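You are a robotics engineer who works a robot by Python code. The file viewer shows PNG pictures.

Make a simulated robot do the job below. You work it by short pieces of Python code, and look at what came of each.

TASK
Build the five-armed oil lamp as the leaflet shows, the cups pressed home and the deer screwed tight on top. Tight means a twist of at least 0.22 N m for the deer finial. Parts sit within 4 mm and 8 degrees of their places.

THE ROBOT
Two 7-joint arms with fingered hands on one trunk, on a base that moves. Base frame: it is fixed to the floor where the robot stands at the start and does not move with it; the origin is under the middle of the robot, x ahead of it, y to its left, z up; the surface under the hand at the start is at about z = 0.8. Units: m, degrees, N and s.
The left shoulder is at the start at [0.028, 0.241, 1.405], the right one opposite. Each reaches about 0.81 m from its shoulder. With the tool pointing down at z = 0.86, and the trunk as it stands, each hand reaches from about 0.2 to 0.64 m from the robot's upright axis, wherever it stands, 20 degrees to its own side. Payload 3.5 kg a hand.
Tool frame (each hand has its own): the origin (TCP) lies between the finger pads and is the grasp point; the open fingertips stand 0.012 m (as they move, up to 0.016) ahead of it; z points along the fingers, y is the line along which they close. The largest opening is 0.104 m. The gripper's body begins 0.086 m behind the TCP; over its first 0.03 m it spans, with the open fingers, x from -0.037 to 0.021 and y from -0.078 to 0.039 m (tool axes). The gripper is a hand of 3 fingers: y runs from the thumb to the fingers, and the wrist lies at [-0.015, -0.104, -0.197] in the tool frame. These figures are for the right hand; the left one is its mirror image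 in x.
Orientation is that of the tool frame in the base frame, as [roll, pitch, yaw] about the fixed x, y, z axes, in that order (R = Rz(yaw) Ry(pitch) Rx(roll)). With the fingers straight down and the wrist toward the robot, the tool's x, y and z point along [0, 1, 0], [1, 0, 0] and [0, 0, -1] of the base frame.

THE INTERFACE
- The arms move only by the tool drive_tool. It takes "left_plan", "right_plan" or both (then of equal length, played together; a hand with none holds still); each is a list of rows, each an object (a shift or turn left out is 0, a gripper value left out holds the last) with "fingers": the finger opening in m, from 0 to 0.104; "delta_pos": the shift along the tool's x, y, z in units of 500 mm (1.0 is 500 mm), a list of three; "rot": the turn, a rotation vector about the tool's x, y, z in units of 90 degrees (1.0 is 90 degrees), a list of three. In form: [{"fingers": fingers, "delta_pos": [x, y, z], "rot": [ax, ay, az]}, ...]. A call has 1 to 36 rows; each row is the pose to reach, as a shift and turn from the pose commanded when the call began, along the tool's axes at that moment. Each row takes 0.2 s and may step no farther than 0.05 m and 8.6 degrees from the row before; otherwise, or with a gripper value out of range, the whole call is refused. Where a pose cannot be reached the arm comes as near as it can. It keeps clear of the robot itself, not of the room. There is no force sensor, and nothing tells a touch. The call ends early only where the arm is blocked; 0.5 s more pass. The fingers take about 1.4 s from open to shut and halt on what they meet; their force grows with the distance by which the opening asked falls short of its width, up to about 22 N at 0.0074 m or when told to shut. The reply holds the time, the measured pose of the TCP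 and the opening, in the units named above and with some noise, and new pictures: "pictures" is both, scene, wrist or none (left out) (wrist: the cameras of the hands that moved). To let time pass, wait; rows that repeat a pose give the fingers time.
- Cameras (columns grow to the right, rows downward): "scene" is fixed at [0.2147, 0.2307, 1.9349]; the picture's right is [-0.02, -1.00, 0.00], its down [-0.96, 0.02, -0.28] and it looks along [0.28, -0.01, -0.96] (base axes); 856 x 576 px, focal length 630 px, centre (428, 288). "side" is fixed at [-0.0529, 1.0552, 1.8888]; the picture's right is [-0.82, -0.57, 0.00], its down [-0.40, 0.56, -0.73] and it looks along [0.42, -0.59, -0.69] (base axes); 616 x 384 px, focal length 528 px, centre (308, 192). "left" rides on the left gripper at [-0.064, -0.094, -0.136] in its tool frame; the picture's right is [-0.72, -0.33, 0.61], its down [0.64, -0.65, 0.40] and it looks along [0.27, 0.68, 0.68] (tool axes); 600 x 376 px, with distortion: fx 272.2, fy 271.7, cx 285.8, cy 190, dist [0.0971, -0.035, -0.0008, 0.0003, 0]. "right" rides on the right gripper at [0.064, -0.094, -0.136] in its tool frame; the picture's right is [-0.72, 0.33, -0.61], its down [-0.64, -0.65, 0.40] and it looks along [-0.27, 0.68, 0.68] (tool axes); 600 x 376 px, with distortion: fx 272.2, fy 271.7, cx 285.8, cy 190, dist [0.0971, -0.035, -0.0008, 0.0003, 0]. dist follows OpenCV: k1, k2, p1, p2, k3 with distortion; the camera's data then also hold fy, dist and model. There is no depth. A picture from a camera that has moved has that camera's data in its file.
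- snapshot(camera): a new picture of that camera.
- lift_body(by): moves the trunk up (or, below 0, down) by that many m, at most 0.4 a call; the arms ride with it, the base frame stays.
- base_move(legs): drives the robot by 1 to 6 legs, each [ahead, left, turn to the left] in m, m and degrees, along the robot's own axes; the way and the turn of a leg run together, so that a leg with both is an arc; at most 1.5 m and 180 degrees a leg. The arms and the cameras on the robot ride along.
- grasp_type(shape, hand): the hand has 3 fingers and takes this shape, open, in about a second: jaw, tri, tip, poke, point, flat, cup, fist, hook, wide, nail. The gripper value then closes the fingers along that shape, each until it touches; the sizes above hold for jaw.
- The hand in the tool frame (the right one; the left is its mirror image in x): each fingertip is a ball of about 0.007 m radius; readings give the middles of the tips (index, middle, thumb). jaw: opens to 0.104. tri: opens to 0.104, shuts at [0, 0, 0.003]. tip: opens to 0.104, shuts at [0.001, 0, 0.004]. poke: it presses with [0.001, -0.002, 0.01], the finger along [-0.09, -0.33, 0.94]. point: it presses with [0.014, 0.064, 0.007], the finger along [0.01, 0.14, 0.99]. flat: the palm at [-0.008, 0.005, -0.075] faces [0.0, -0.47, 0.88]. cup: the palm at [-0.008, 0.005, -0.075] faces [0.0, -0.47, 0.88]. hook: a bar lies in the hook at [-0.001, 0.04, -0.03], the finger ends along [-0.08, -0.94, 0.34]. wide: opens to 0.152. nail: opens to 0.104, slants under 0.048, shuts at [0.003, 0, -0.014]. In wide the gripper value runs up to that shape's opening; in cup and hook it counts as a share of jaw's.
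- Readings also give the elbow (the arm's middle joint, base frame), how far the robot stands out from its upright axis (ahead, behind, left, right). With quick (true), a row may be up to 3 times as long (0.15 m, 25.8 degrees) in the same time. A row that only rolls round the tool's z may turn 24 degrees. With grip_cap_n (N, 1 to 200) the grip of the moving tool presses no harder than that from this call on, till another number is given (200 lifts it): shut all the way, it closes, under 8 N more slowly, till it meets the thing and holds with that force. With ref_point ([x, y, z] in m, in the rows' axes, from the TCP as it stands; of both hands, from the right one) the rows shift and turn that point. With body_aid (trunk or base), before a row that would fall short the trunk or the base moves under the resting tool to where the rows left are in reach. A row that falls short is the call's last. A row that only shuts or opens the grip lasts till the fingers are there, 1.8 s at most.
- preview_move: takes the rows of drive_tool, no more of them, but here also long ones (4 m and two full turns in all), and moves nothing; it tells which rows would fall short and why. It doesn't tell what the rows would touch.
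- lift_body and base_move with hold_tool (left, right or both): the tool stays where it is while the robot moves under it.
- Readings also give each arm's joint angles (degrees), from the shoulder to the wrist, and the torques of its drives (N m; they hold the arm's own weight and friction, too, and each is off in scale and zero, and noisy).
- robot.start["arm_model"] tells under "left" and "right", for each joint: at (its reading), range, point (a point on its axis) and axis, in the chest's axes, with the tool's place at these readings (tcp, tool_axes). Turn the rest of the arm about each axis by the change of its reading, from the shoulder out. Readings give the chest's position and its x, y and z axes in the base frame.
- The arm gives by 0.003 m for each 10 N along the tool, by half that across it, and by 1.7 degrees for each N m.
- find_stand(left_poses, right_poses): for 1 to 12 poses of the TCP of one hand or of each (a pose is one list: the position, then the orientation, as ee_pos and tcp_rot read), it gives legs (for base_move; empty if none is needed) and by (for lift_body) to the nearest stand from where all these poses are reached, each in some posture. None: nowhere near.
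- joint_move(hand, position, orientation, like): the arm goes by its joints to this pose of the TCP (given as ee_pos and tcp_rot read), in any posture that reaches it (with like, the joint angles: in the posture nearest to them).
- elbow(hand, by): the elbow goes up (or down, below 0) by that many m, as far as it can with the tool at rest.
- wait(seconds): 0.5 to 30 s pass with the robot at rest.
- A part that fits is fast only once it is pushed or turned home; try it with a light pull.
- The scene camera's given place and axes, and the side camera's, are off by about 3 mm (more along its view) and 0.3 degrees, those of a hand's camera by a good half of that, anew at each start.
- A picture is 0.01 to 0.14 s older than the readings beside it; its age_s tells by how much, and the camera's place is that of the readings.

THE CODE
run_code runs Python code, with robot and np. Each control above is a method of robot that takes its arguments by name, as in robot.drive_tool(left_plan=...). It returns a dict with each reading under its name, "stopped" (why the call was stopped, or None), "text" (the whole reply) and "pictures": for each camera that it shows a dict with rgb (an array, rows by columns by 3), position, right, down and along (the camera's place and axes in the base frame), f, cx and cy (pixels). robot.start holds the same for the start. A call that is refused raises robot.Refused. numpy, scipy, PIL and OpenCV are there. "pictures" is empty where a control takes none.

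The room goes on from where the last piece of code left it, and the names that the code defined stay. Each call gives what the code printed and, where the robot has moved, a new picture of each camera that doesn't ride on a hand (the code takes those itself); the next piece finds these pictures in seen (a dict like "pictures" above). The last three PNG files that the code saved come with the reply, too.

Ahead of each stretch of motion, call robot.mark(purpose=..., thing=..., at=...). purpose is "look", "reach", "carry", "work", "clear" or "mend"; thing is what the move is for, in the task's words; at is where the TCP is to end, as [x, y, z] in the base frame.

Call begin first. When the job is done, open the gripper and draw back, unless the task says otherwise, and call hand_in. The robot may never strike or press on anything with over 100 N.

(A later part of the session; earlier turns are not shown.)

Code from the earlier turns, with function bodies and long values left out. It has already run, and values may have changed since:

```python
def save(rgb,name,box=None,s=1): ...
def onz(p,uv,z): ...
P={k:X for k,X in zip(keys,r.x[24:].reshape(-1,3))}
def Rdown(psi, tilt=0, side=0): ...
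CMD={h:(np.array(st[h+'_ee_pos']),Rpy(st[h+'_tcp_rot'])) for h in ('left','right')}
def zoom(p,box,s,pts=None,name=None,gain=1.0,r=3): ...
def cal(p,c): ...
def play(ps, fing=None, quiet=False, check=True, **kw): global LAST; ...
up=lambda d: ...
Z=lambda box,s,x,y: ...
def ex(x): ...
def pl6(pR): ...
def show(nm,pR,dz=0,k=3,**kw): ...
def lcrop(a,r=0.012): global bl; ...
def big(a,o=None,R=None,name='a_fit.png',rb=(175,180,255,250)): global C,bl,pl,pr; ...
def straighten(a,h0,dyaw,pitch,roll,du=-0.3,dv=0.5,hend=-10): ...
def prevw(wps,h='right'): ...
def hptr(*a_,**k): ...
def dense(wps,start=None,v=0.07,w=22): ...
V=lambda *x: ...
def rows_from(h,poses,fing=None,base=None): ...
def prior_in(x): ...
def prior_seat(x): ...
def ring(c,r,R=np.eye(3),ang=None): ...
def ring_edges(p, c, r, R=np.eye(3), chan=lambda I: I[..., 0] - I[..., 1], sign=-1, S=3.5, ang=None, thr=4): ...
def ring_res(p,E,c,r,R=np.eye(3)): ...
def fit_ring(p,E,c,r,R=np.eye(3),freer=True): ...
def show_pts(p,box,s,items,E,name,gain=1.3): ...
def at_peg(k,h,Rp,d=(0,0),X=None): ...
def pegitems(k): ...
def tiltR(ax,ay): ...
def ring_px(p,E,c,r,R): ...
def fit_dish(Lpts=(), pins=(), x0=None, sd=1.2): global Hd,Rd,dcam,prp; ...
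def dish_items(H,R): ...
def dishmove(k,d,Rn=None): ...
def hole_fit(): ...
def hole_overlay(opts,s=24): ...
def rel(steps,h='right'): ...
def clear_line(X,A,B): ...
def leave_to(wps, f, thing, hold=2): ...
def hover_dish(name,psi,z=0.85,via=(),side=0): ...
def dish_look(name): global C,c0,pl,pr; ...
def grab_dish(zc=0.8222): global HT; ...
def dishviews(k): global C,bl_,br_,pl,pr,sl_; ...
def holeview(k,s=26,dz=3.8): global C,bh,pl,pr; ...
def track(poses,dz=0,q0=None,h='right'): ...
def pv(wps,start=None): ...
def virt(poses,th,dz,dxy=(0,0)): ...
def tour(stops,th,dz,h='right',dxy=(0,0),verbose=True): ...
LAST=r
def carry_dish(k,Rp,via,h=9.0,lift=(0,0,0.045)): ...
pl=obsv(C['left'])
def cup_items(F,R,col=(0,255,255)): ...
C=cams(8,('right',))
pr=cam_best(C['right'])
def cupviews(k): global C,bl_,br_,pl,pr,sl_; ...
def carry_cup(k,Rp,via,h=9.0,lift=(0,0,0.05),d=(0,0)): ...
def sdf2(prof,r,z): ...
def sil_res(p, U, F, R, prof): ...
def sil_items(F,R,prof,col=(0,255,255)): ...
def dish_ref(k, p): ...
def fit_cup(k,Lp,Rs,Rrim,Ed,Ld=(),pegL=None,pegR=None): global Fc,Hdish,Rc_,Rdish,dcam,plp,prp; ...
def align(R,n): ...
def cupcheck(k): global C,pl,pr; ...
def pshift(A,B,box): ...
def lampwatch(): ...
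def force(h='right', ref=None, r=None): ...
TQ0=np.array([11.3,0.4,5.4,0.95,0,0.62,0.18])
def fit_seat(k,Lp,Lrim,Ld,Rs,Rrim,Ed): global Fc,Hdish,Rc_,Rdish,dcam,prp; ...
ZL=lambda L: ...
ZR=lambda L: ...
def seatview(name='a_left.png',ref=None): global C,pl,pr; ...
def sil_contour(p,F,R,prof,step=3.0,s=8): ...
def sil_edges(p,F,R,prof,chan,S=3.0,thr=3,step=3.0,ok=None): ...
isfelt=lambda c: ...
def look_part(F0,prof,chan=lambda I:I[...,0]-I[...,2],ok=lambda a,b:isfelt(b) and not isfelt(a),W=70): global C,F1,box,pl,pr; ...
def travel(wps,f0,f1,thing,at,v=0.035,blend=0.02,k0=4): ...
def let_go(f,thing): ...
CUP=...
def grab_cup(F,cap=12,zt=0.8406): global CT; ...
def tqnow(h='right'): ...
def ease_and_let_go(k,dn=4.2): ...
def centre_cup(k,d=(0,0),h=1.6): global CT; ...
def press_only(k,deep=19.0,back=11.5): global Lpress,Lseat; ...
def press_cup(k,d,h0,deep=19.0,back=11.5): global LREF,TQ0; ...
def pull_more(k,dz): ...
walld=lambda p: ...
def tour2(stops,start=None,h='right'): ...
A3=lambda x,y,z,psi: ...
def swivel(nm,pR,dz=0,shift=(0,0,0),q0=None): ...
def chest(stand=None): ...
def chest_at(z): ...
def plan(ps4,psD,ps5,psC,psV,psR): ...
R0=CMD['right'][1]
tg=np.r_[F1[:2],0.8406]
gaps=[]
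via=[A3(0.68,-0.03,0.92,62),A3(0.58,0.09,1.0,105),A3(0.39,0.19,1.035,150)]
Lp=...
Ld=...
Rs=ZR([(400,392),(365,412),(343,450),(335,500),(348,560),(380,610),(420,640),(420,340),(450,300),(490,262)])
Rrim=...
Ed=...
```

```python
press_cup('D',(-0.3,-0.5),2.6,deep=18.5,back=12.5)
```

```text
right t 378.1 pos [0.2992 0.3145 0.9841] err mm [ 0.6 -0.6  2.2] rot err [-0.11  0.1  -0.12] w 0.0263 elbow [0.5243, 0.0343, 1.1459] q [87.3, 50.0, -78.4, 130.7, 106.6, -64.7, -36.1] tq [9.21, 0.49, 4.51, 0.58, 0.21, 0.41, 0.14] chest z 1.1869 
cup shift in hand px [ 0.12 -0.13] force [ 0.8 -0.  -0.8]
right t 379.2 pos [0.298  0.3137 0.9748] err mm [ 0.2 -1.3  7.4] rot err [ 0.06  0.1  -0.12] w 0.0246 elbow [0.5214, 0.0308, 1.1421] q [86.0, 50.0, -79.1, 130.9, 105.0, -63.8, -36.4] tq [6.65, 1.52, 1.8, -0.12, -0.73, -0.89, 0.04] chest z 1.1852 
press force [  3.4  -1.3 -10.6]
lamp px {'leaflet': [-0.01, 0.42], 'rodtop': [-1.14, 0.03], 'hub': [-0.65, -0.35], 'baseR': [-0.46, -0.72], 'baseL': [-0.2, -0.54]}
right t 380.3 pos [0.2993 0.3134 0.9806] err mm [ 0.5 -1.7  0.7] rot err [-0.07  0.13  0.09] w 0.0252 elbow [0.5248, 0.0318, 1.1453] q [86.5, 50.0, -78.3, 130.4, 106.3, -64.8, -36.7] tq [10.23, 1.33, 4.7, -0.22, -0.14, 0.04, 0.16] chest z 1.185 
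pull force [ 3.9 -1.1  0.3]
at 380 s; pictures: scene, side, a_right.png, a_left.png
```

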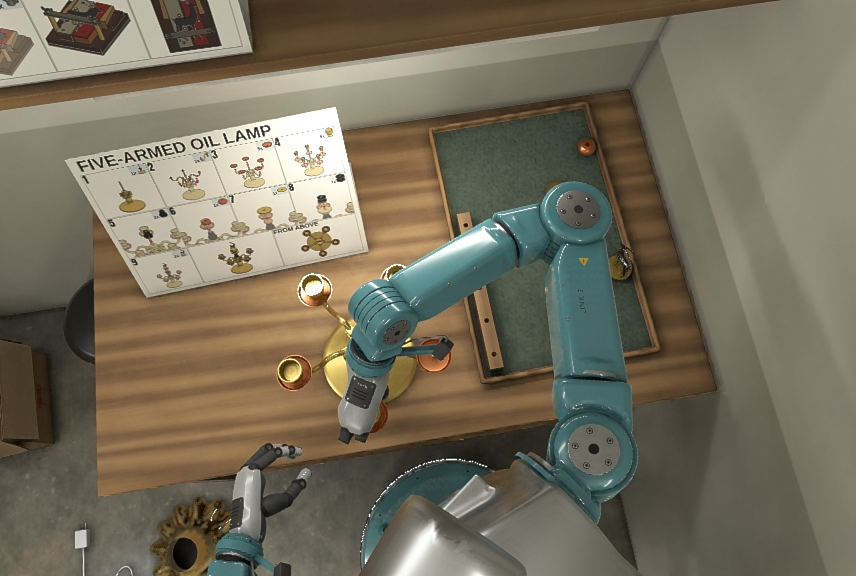

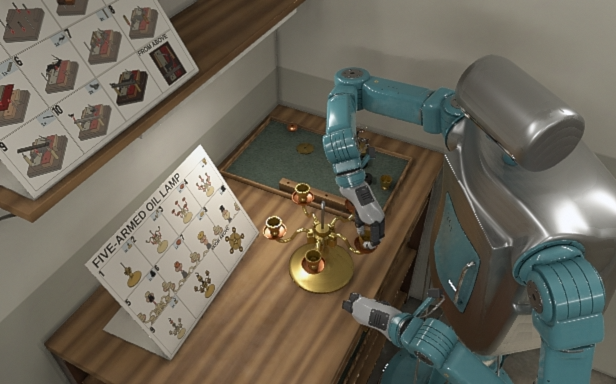

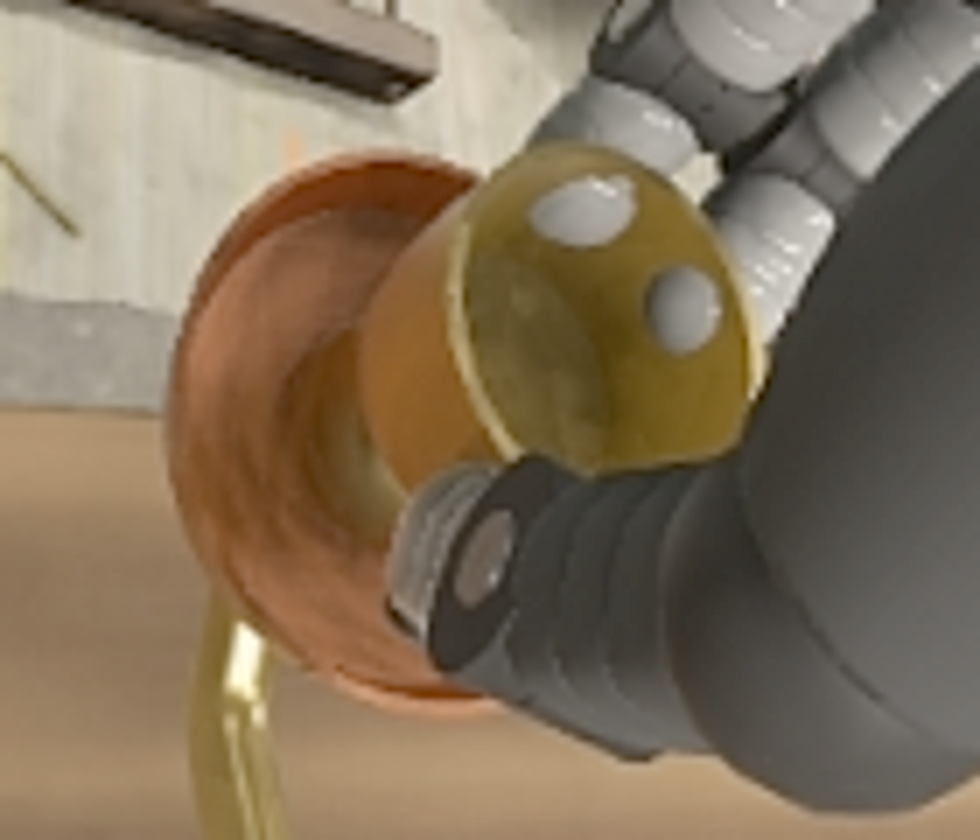

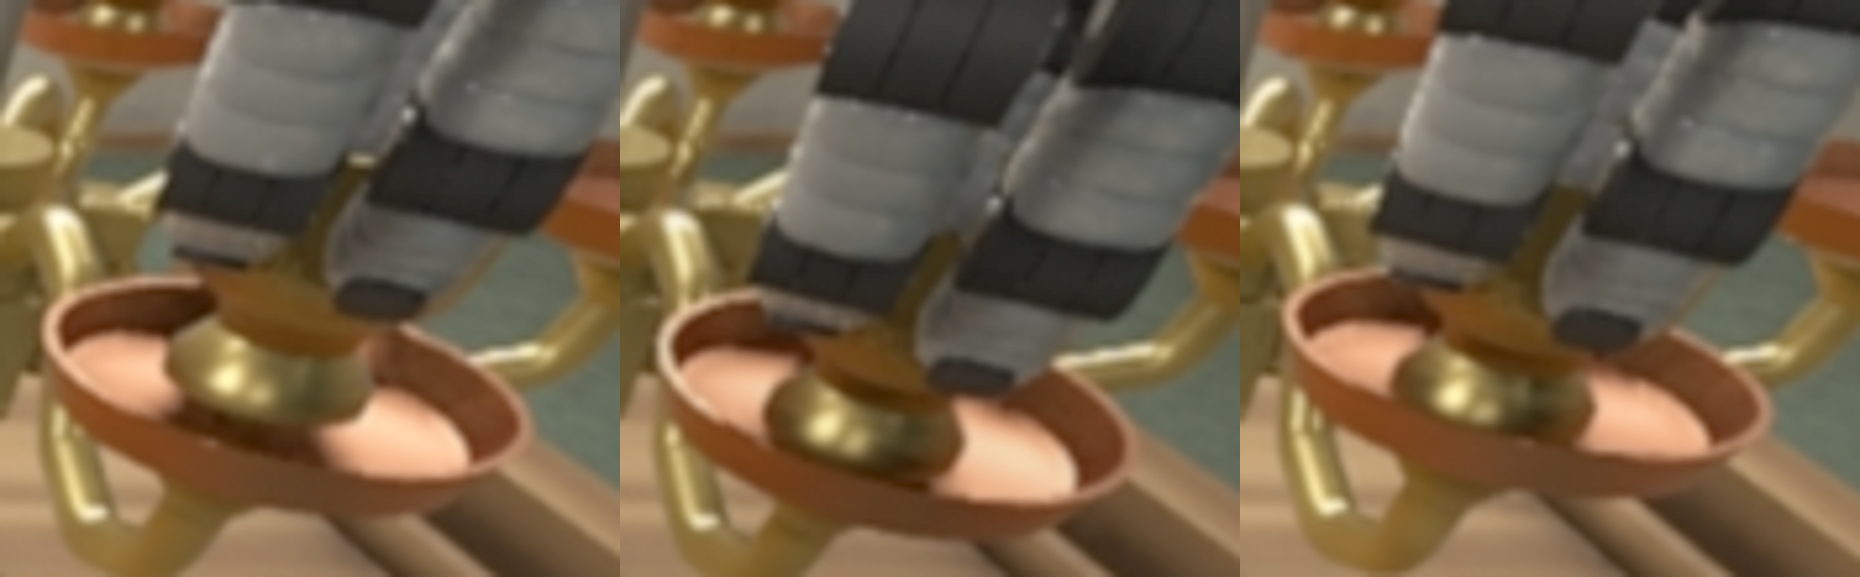

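```python
Lp0=pl['rgb'].copy(); play({'right':rel([(-0.7,0.3,0.5),(-1.2,0.5,1.5)])},check=False); seatview(); print('pull force',force(ref=TQ0)[0]); sc=min(sl_,620/(bl_[2]-bl_[0]))
save(np.hstack([zoom({'rgb':im},(bl_[0],bl_[1]+4,bl_[2],bl_[3]+8),sc,gain=1.3) for im in (Lseat,Lp0,pl['rgb'])]),'a_left.png')
```

```text
right t 381.2 pos [0.3004 0.3149 0.9826] err mm [ 2.8 -0.7  1.2] rot err [ 0.01  0.08 -0.03] w 0.024 elbow [0.5254, 0.0319, 1.1474] q [86.7, 49.9, -78.2, 130.5, 106.3, -64.9, -36.3] tq [10.48, 0.81, 5.26, 0.81, 0.53, 0.48, 0.24] chest z 1.1861 
pull force [ 1.1 -1.3  3. ]
at 381 s; pictures: scene, side, a_right.png, a_left.png
```

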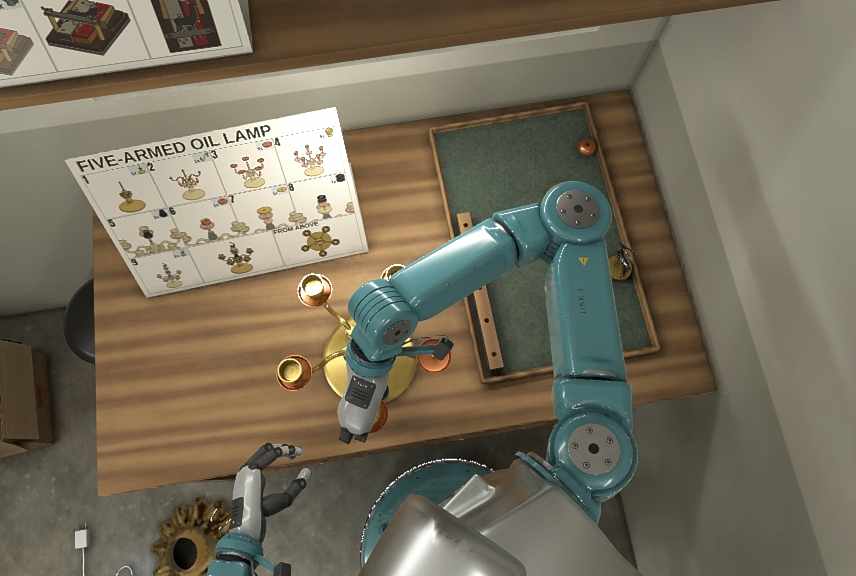

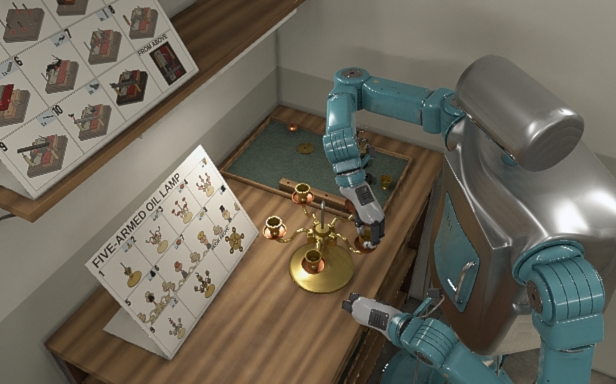

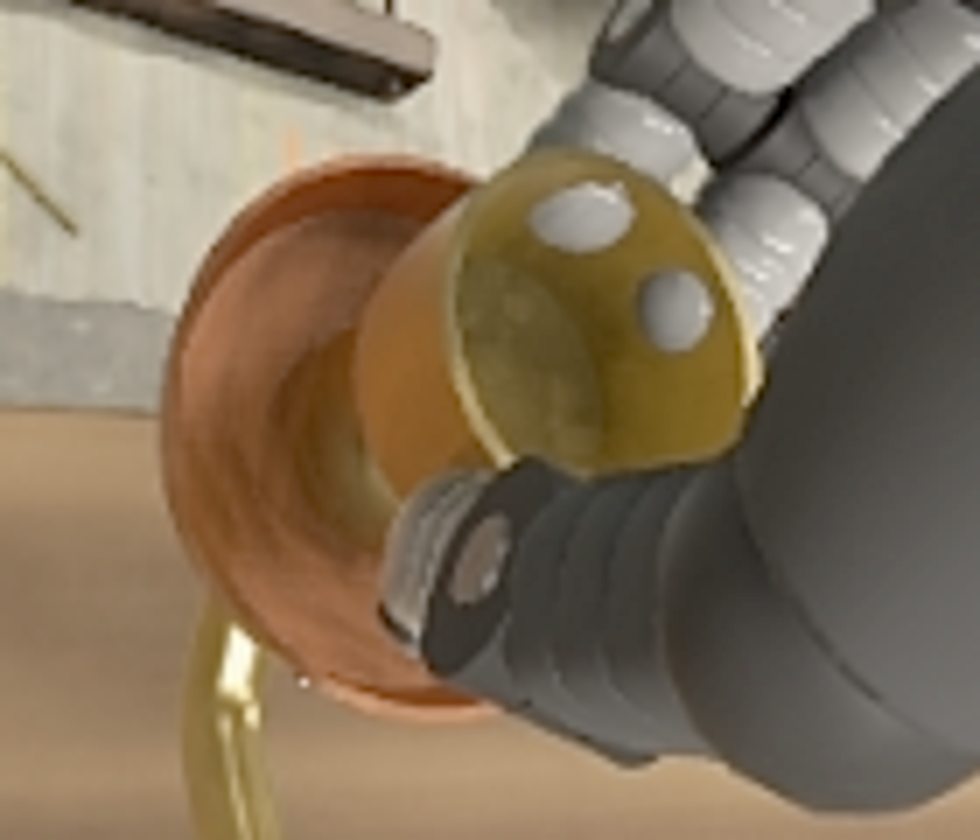

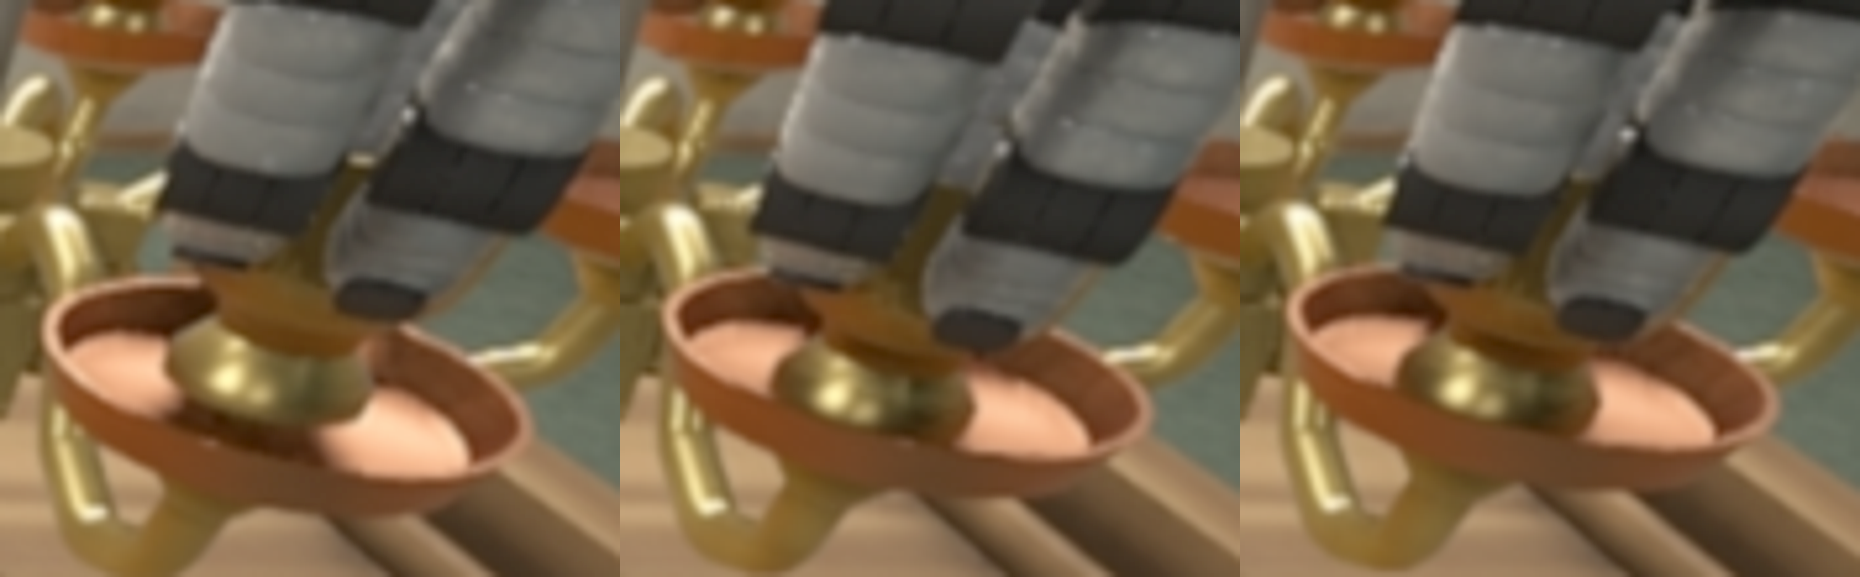

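```python
p0,R0=CMD['right']
for ps5 in (160,170,178):
    tour2([('c5 %d'%ps5,[(p0+up(0.042),R0),A3(0.37,0.2,1.02,165),A3(0.45,0.09,0.96,ps5),A3(0.44,-0.01,0.885,ps5),A3(0.424,-0.029,0.866,ps5),A3(0.424,-0.029,0.84,ps5)]),
    ('C',[A3(0.43,-0.02,0.885,ps5),A3(0.44,0.08,0.96,ps5),A3(0.395,0.2,1.03,165),A3(0.3894,0.215,0.975,165)])])
```

```text
c5 160 maxerr 0.0 marg 12 wall: elbow 0.072 wrist 0.216 [  67.  108.  -99.  118.  118.  -68. -124.] elbow [ 0.38 -0.21  1.21] 17
  C      maxerr 0.2 marg 17 wall: elbow 0.071 wrist 0.218 [ 80.  71. -71. 126. 120. -81. -69.] elbow [ 0.5  -0.08  1.15] 13
  c5 170 maxerr 0.0 marg 12 wall: elbow 0.077 wrist 0.234 [  66.  105.  -96.  118.  115.  -72. -128.] elbow [ 0.39 -0.21  1.21] 17
  C      maxerr 0.2 marg 17 wall: elbow 0.076 wrist 0.235 [ 80.  71. -71. 126. 120. -81. -69.] elbow [ 0.5  -0.08  1.15] 13
  c5 178 maxerr 0.0 marg 12 wall: elbow 0.080 wrist 0.248 [  65.  103.  -95.  119.  111.  -75. -131.] elbow [ 0.4 -0.2  1.2] 17
  C      maxerr 0.2 marg 18 wall: elbow 0.080 wrist 0.250 [ 80.  71. -72. 126. 120. -80. -69.] elbow [ 0.5  -0.08  1.15] 13
at 381 s; pictures: none, as the robot has not moved
```

```python
ease_and_let_go('D',4.6)
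p0,R0=CMD['right']; Rg=Rdown(165); t=np.r_[(P['c5']+Rg@np.array([0.001,0,0]))[:2]+[0,0.002],0.866]
travel([(p0+up(0.047),R0),A3(0.37,0.2,1.02,165),A3(0.45,0.09,0.96,165),A3(0.435,-0.012,0.89,165),(t,Rg)],0.054,0.051,'cup',np.r_[t[:2],0.84],blend=0.015); print('elbow to wall',walld(LAST['right_elbow'])+0.006)
look_part(np.r_[P['c5'][:2],0.809],CUP); save(pr['rgb'],'b_right.png',s=2)
```

```text
right t 386.4 pos [ 0.4234 -0.0322  0.868 ] err mm [ 0.  -4.6  2. ] rot err [ 0.23  0.1  -0.3 ] w 0.052 elbow [0.3752, -0.2169, 1.2203] q [67.4, 110.4, -93.7, 120.7, 118.1, -74.0, -125.2] tq [0.7, 5.71, 3.88, 0.7, 0.46, -0.54, 0.19] chest z 1.1843 
15 rows
elbow to wall 0.07894901272025831
part at [ 0.4224 -0.0282  0.809 ] n 28 res 0.16 mean 0.15 in tool [-3.3  1.8 59. ]
[177 198 317 318]
at 386 s; pictures: scene, side, a_right.png, b_right.png
```

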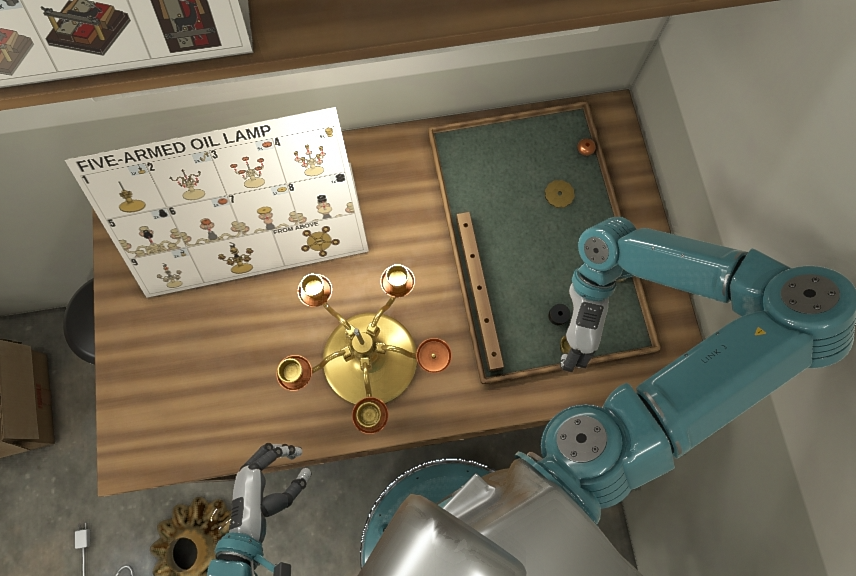

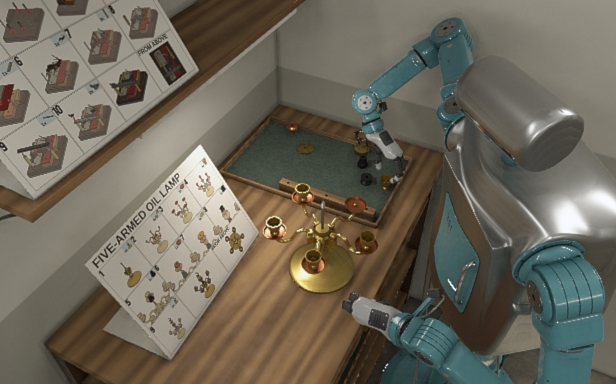

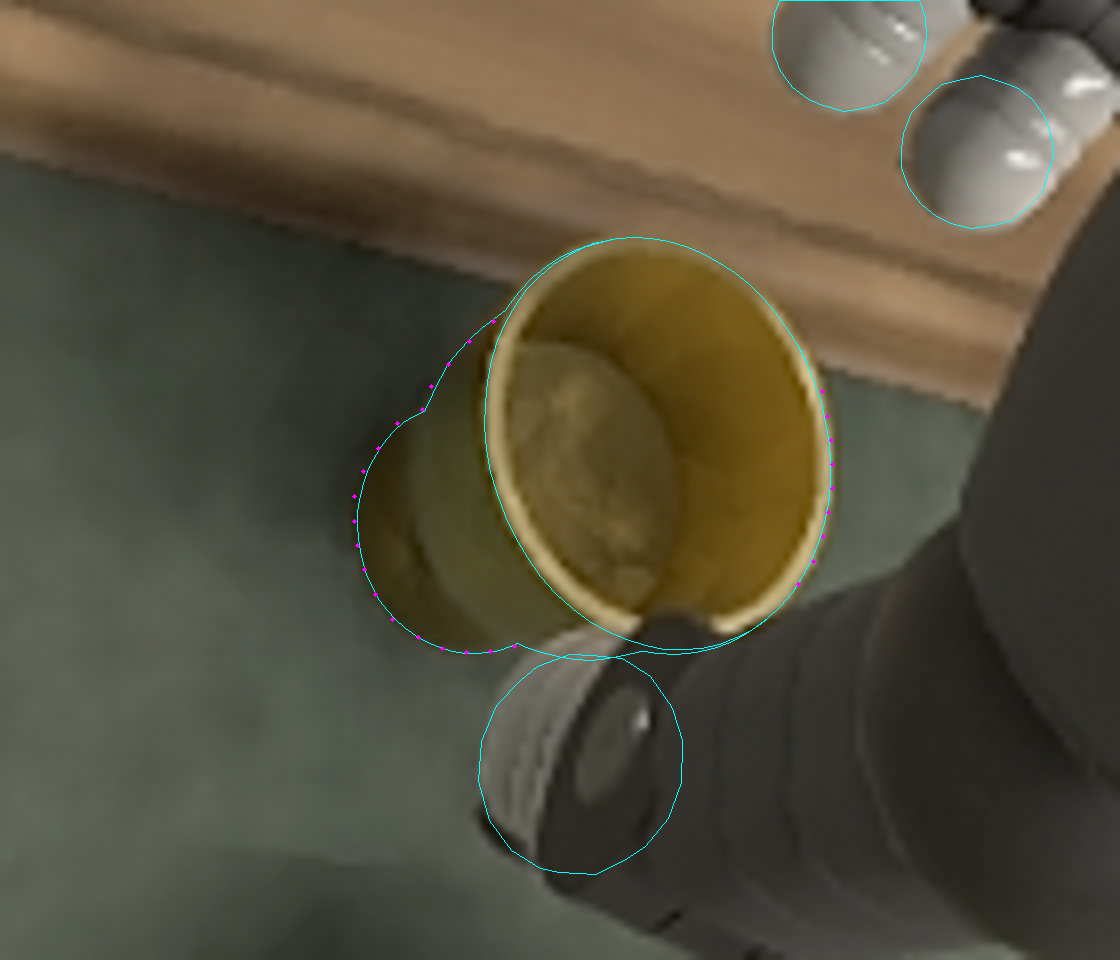

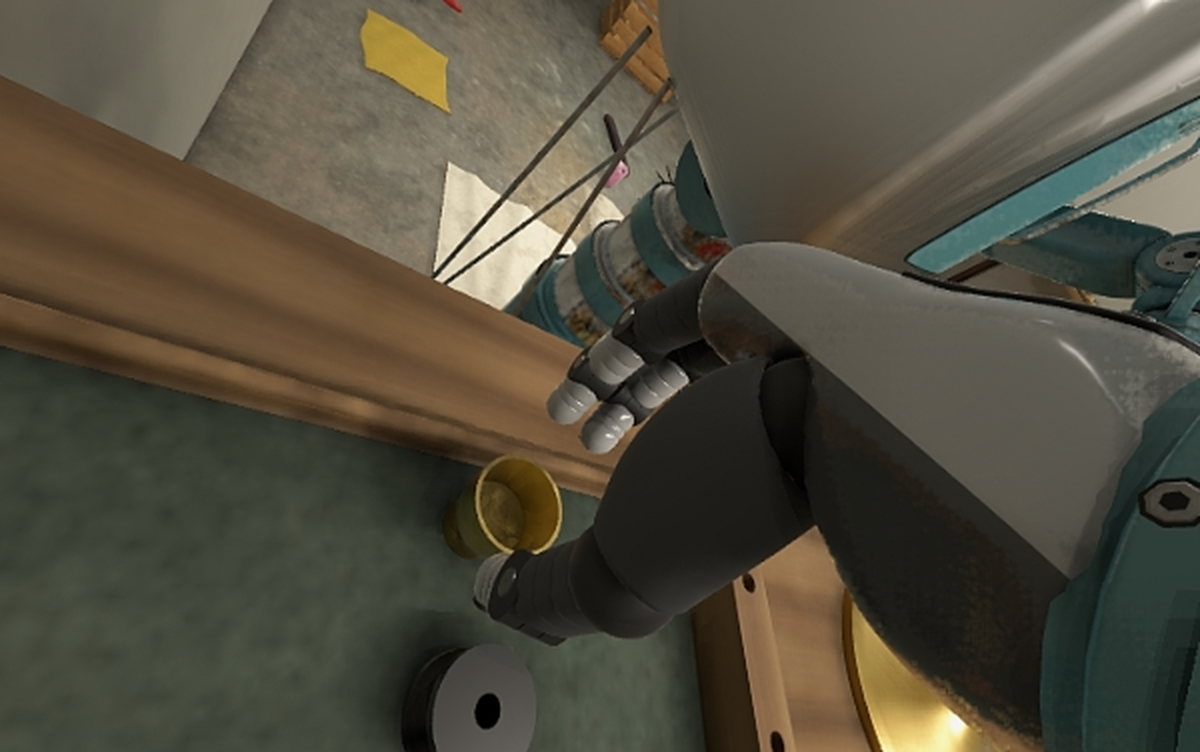

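```python
SPOOL_R1=pr
grab_cup(F1)
carry_cup('C',Rdown(165),[A3(0.44,0.08,0.97,165)],h=7,lift=(0.004,0.006,0.045),d=(-0.5,1.0))
```

```text
right t 387.5 pos [ 0.4222 -0.0269  0.839 ] err mm [ 0.  -2.7  0.8] rot err [ 0.16  0.06 -0.31] w 0.0432 elbow [0.392, -0.2099, 1.2096] q [65.7, 106.3, -96.9, 118.6, 116.7, -69.1, -125.7] tq [1.14, 7.16, 3.56, 1.42, 0.43, -0.43, 0.18] chest z 1.1843 
cup in tool [ 1.3 -0.5 30. ]
right t 388.9 pos [ 0.4223 -0.0268  0.8391] err mm [ 0.1 -2.6  0.9] rot err [ 0.17  0.05 -0.31] w 0.0281 elbow [0.392, -0.2099, 1.2096] q [65.7, 106.3, -96.9, 118.6, 116.7, -69.0, -125.7] tq [1.19, 6.35, 3.61, 1.19, 0.49, -0.47, 0.18] chest z 1.1843 
tips [[0.006, 0.0206, 0.0047], [-0.011, 0.018, 0.0021], [-0.0006, -0.0204, 0.0021]]
right t 392.0 pos [0.3894 0.2147 0.9914] err mm [-0.1 -1.5 -0.9] rot err [ 0.04  0.12 -0.32] w 0.0267 elbow [0.5003, -0.0757, 1.1595] q [82.2, 70.6, -71.5, 126.0, 122.1, -81.3, -68.2] tq [7.48, 2.56, 4.65, 0.96, 0.57, 0.28, 0.15] chest z 1.1894 
14 [[0.0069, 0.0205, 0.004], [-0.01, 0.0171, 0.0026], [0.0014, -0.02, 0.002]]
[193 189 333 309] [512  68 600 146] 12
at 392 s; pictures: scene, side, a_right.png, a_left.png
```

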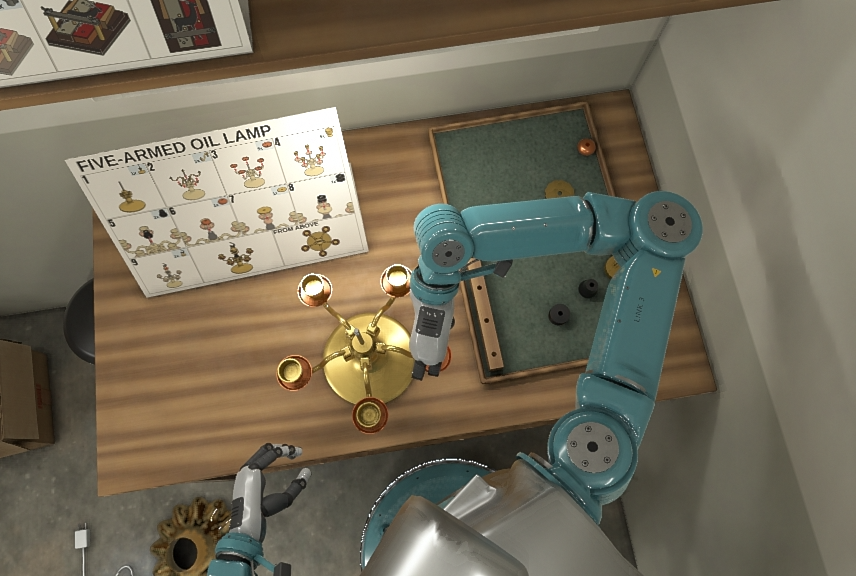

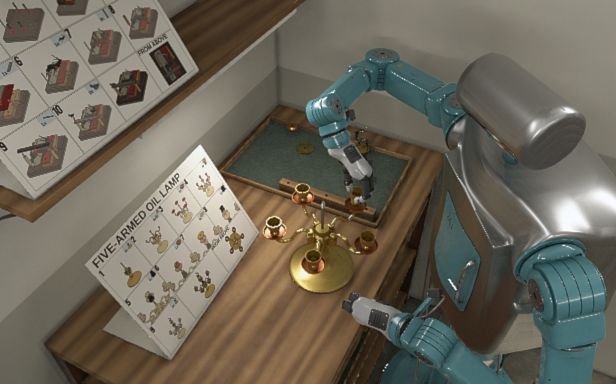

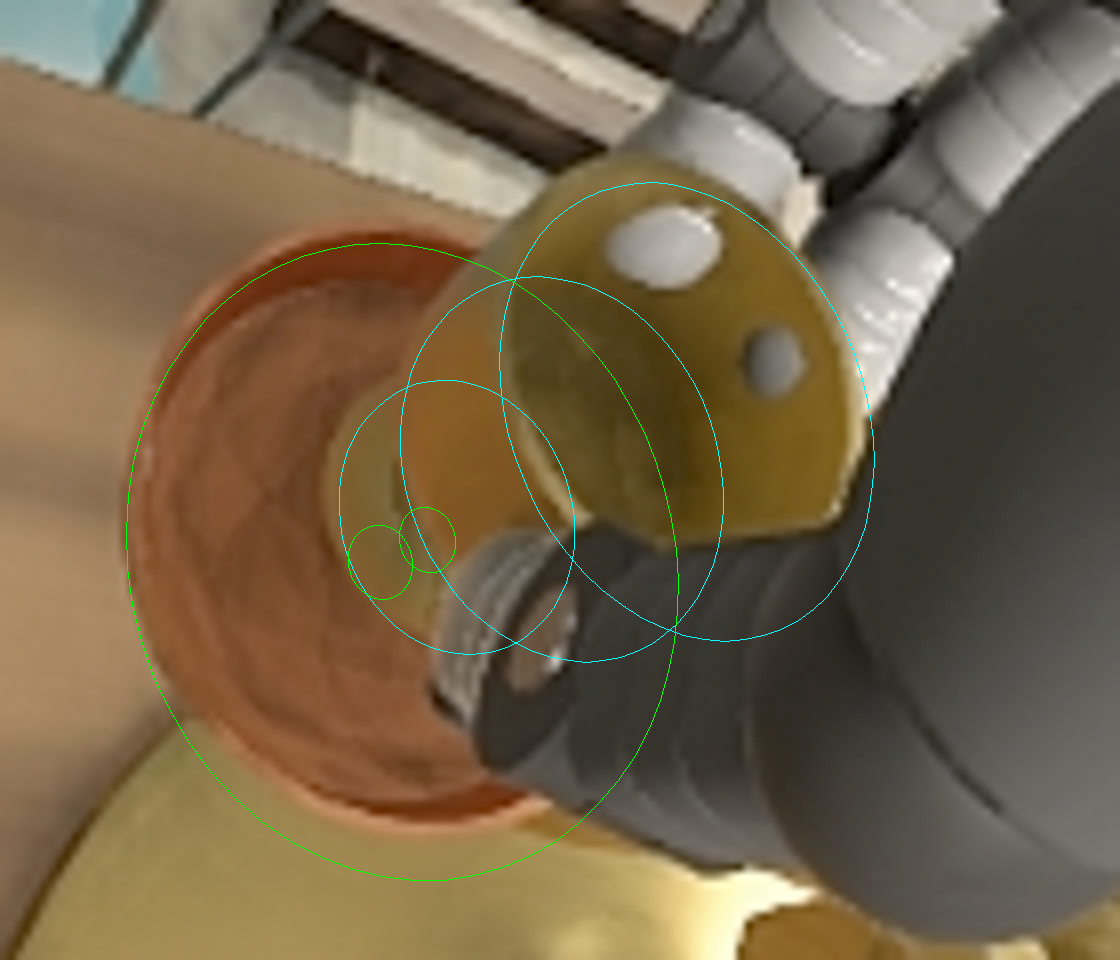

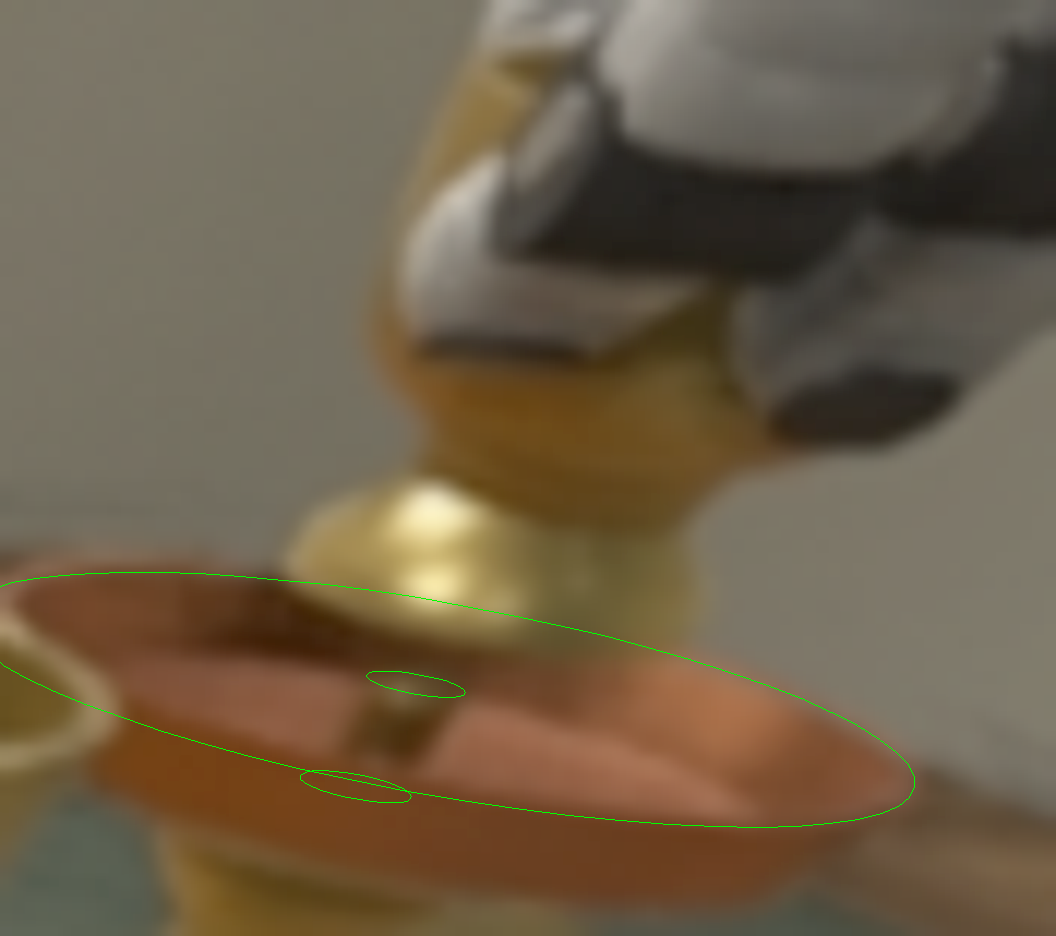

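```python
Lp=ZL([(283,565),(310,518),(360,490),(415,462),(420,425),(385,385),(367,330),(385,250),(420,165),(470,70),(300,597),(380,628),(470,648),(560,658),(680,645),(705,605),(698,550),(700,515),(740,480),(800,460)])
Ld=ZL([(40,560),(130,552),(220,560),(740,660),(830,708),(895,755),(915,788),(870,822),(760,828),(620,818),(480,798),(340,770),(220,738),(130,708)])
Rs=ZR([(392,377),(355,400),(330,440),(323,490),(335,550),(370,605),(415,635),(415,325),(445,285),(485,243)])
Rrim=ZR([(640,153),(700,170),(760,210),(815,270),(852,350),(864,420),(850,490),(565,180),(515,235),(495,320),(500,400),(525,470),(565,520)])
Ed=ZR([(370,215),(430,220),(480,238),(280,237),(200,300),(152,380),(125,480),(130,580),(165,680),(230,762),(320,820),(420,838),(500,828),(550,805)])
fit_cup('C',Lp,Rs,Rrim,Ed,Ld,pegL=Z(bl_,sl_,391,735))
```

```text
foot - peg [ 1.4 -1.7  6.1] tilt [-3.   1.1] cam off [ 1.6  1.6 -1.3] dish [-0.  -0.   0.7] [-1.5 -1. ] foot in tool [ 2.9 -0.7 28.7] rms 0.93
at 392 s; pictures: a_right.png, a_left.png
```

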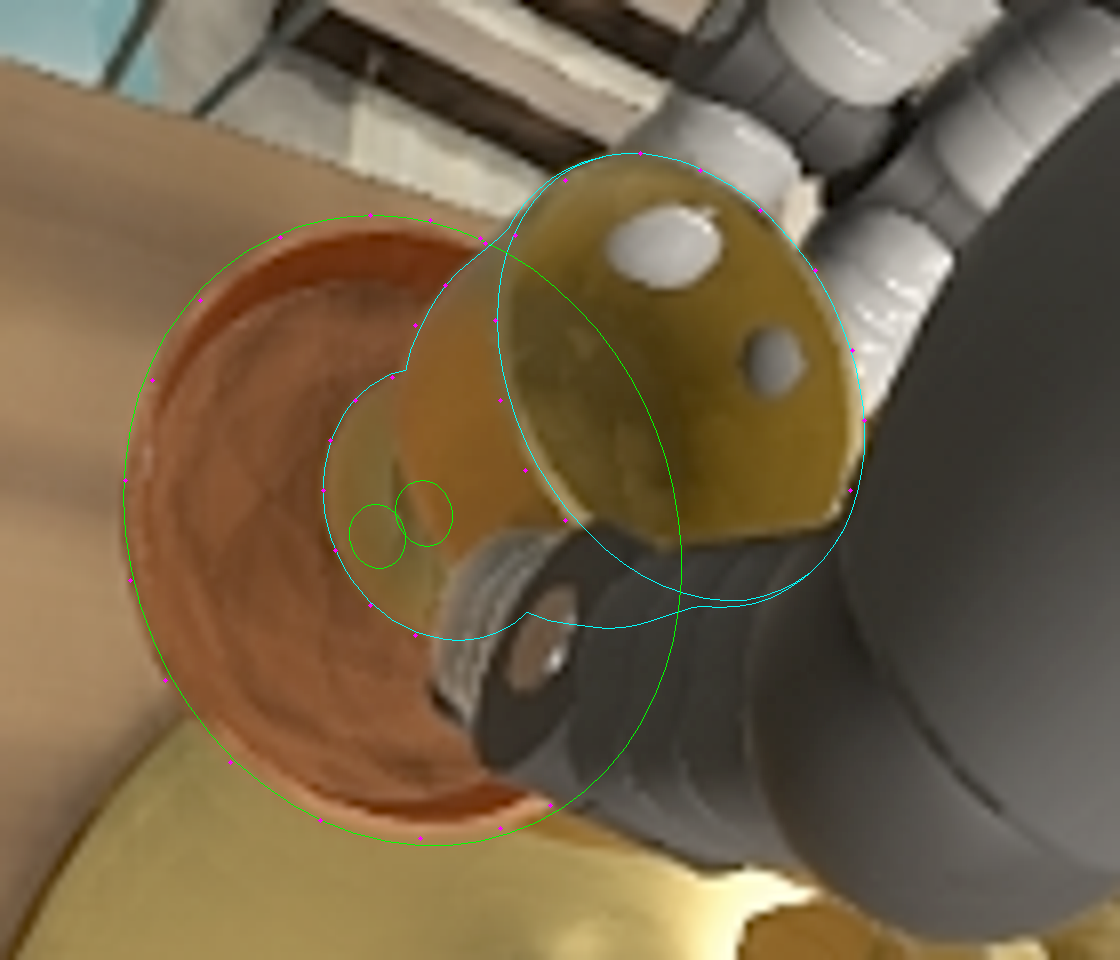

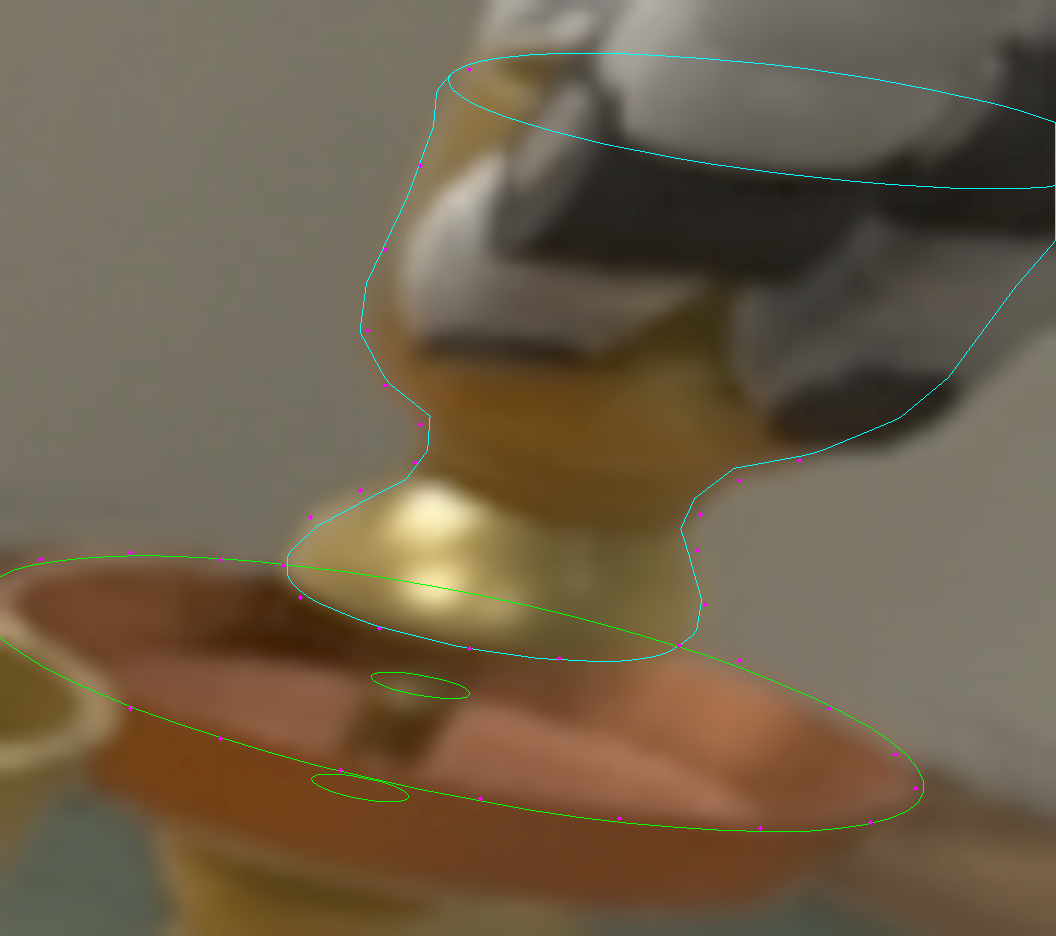

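```python
centre_cup('C',(0,0),h=2.0)
```

```text
right t 392.7 pos [0.3898 0.2164 0.989 ] err mm [ 0.9 -0.3  0.7] rot err [ 0.02  0.15 -0.46] w 0.0258 elbow [0.4993, -0.081, 1.1583] q [80.8, 71.8, -71.2, 125.7, 123.2, -79.6, -71.3] tq [7.32, 2.89, 4.5, 0.99, 0.55, 0.27, 0.2] chest z 1.1894 
by readings foot - peg [1.1 1.  3.7] px/mm right [[-2.4, 10.7], [9.4, 4.0], [6.3, -3.0]]
at 393 s; pictures: scene, side, a_right.png, a_left.png
```

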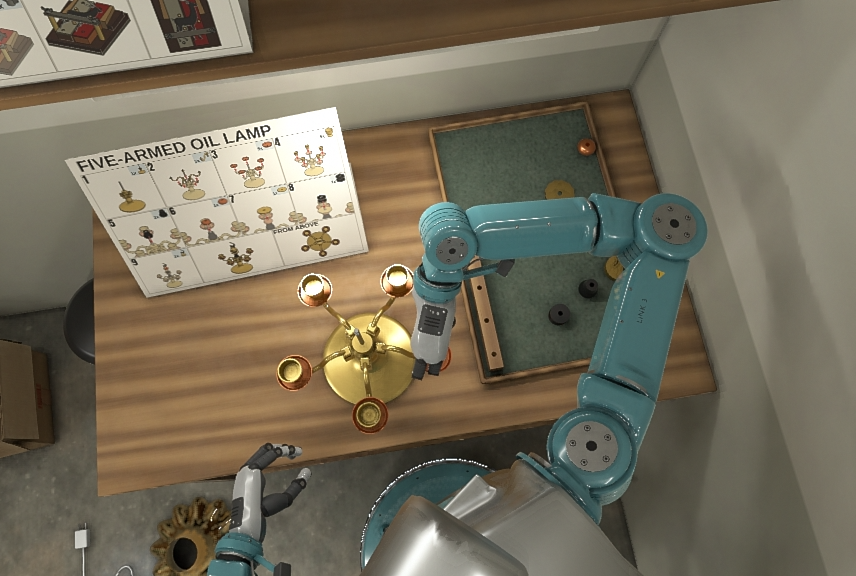

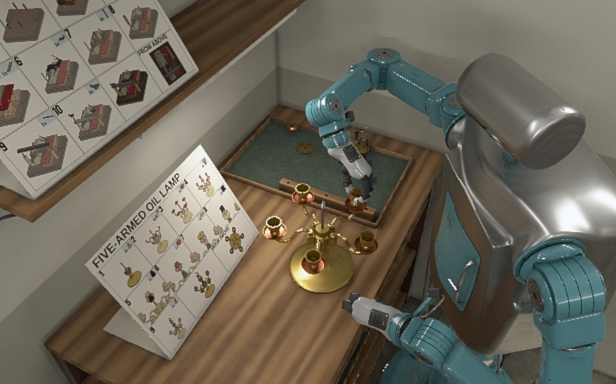

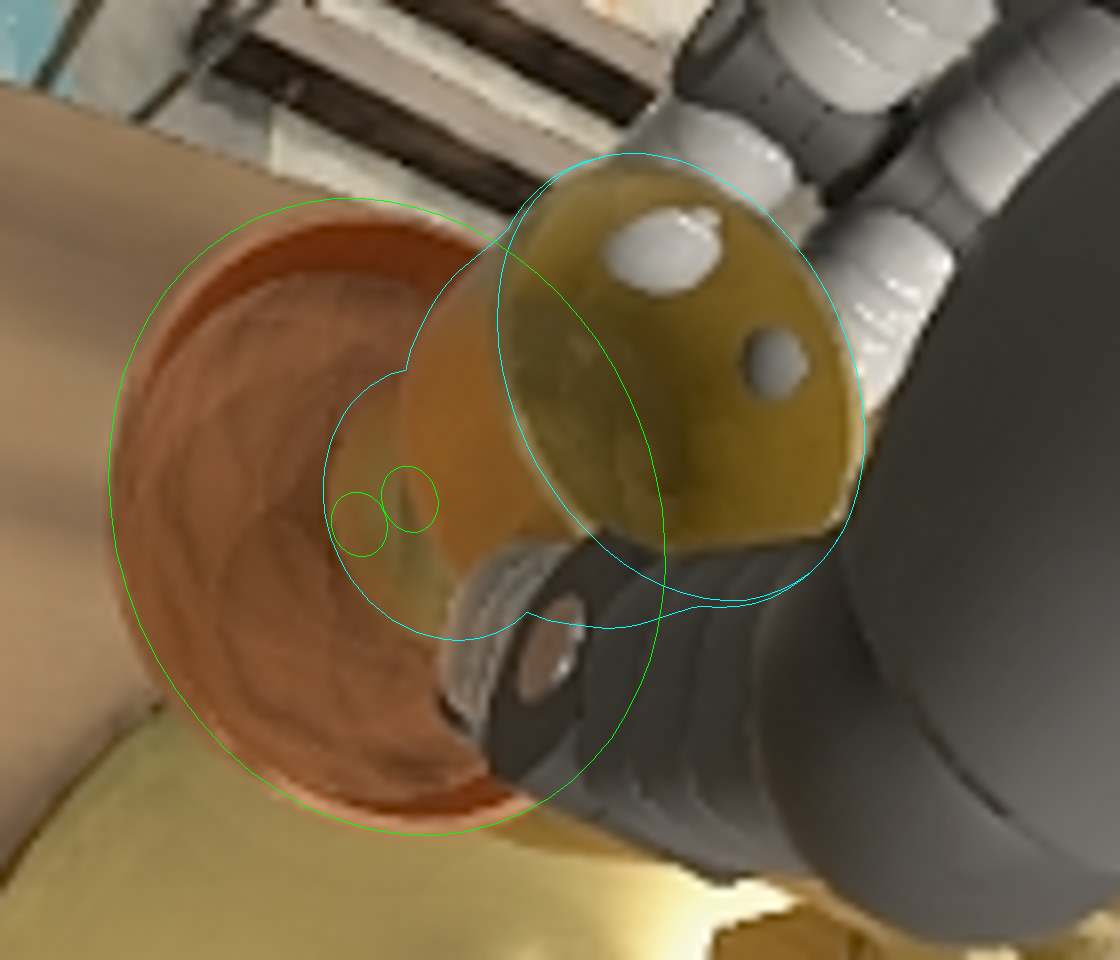

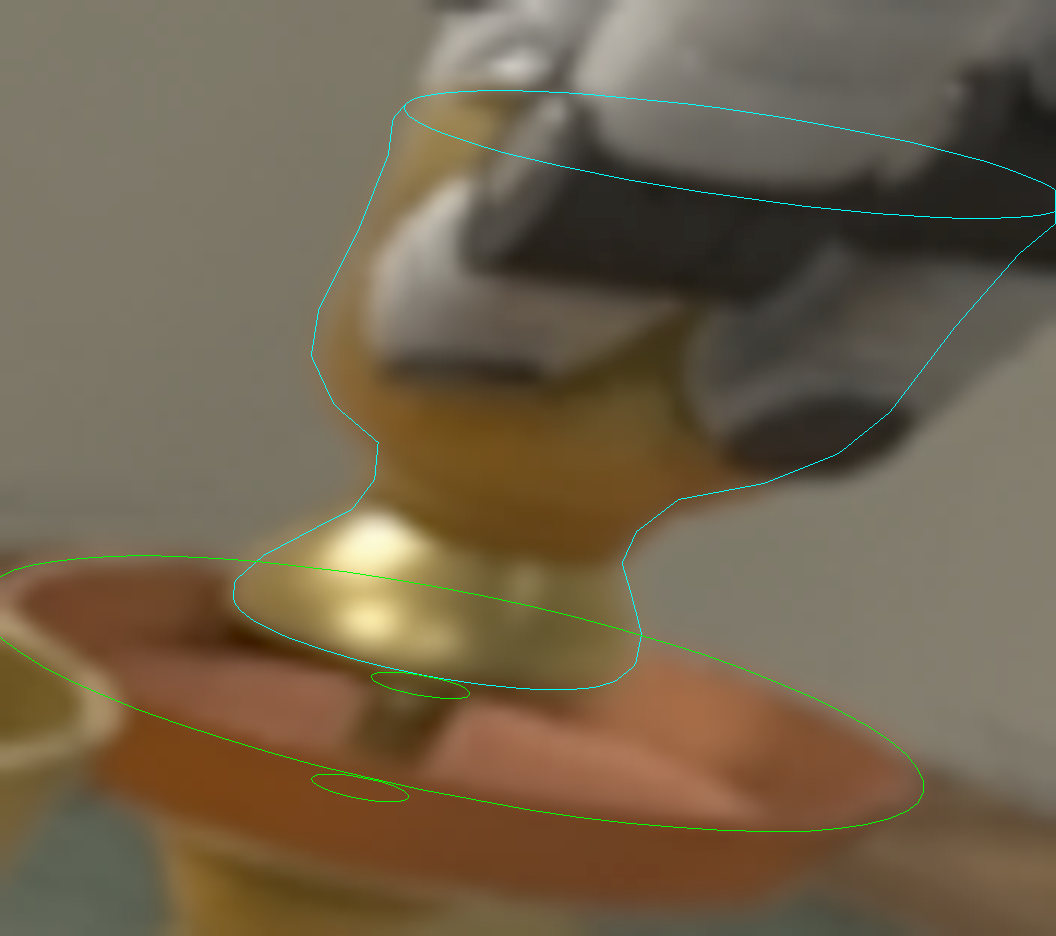

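```python
press_cup('C',(-1.3,-0.7),3.0,deep=18.5,back=13.5)
```

```text
right t 393.6 pos [0.3888 0.2149 0.9818] err mm [ 1.2 -1.1  0.6] rot err [ 0.06  0.13 -0.45] w 0.0258 elbow [0.4985, -0.0833, 1.1585] q [79.9, 72.1, -71.6, 126.0, 122.3, -78.8, -71.9] tq [7.19, 3.02, 4.48, 0.91, 0.58, 0.25, 0.15] chest z 1.1894 
cup shift in hand px [0.07 0.02] force [-0.   0.1 -0.1]
right t 394.6 pos [0.387  0.2155 0.9724] err mm [-0.4  0.3  5.6] rot err [ 0.14  0.1  -0.32] w 0.0243 elbow [0.4968, -0.0827, 1.1565] q [78.4, 72.0, -72.1, 126.0, 121.0, -77.8, -72.6] tq [4.64, 1.72, 2.42, 0.57, -0.44, 0.46, 0.1] chest z 1.1895 
press force [ -0.8   2.1 -10.2]
lamp px {'leaflet': [-0.08, 0.23], 'rodtop': [-0.81, 0.01], 'hub': [-0.59, -0.2], 'baseR': [-0.37, -0.47], 'baseL': [-0.05, -0.26]}
right t 395.7 pos [0.3886 0.2172 0.98  ] err mm [ 0.9  0.9 -0.2] rot err [ 0.06  0.12 -0.45] w 0.0244 elbow [0.4988, -0.0842, 1.1557] q [79.3, 71.7, -71.3, 125.9, 121.8, -78.6, -71.6] tq [7.64, 2.88, 4.67, 1.26, 0.89, -0.05, 0.22] chest z 1.1893 
pull force [-0.3 -1.5  2. ]
at 396 s; pictures: scene, side, a_right.png, a_left.png
```

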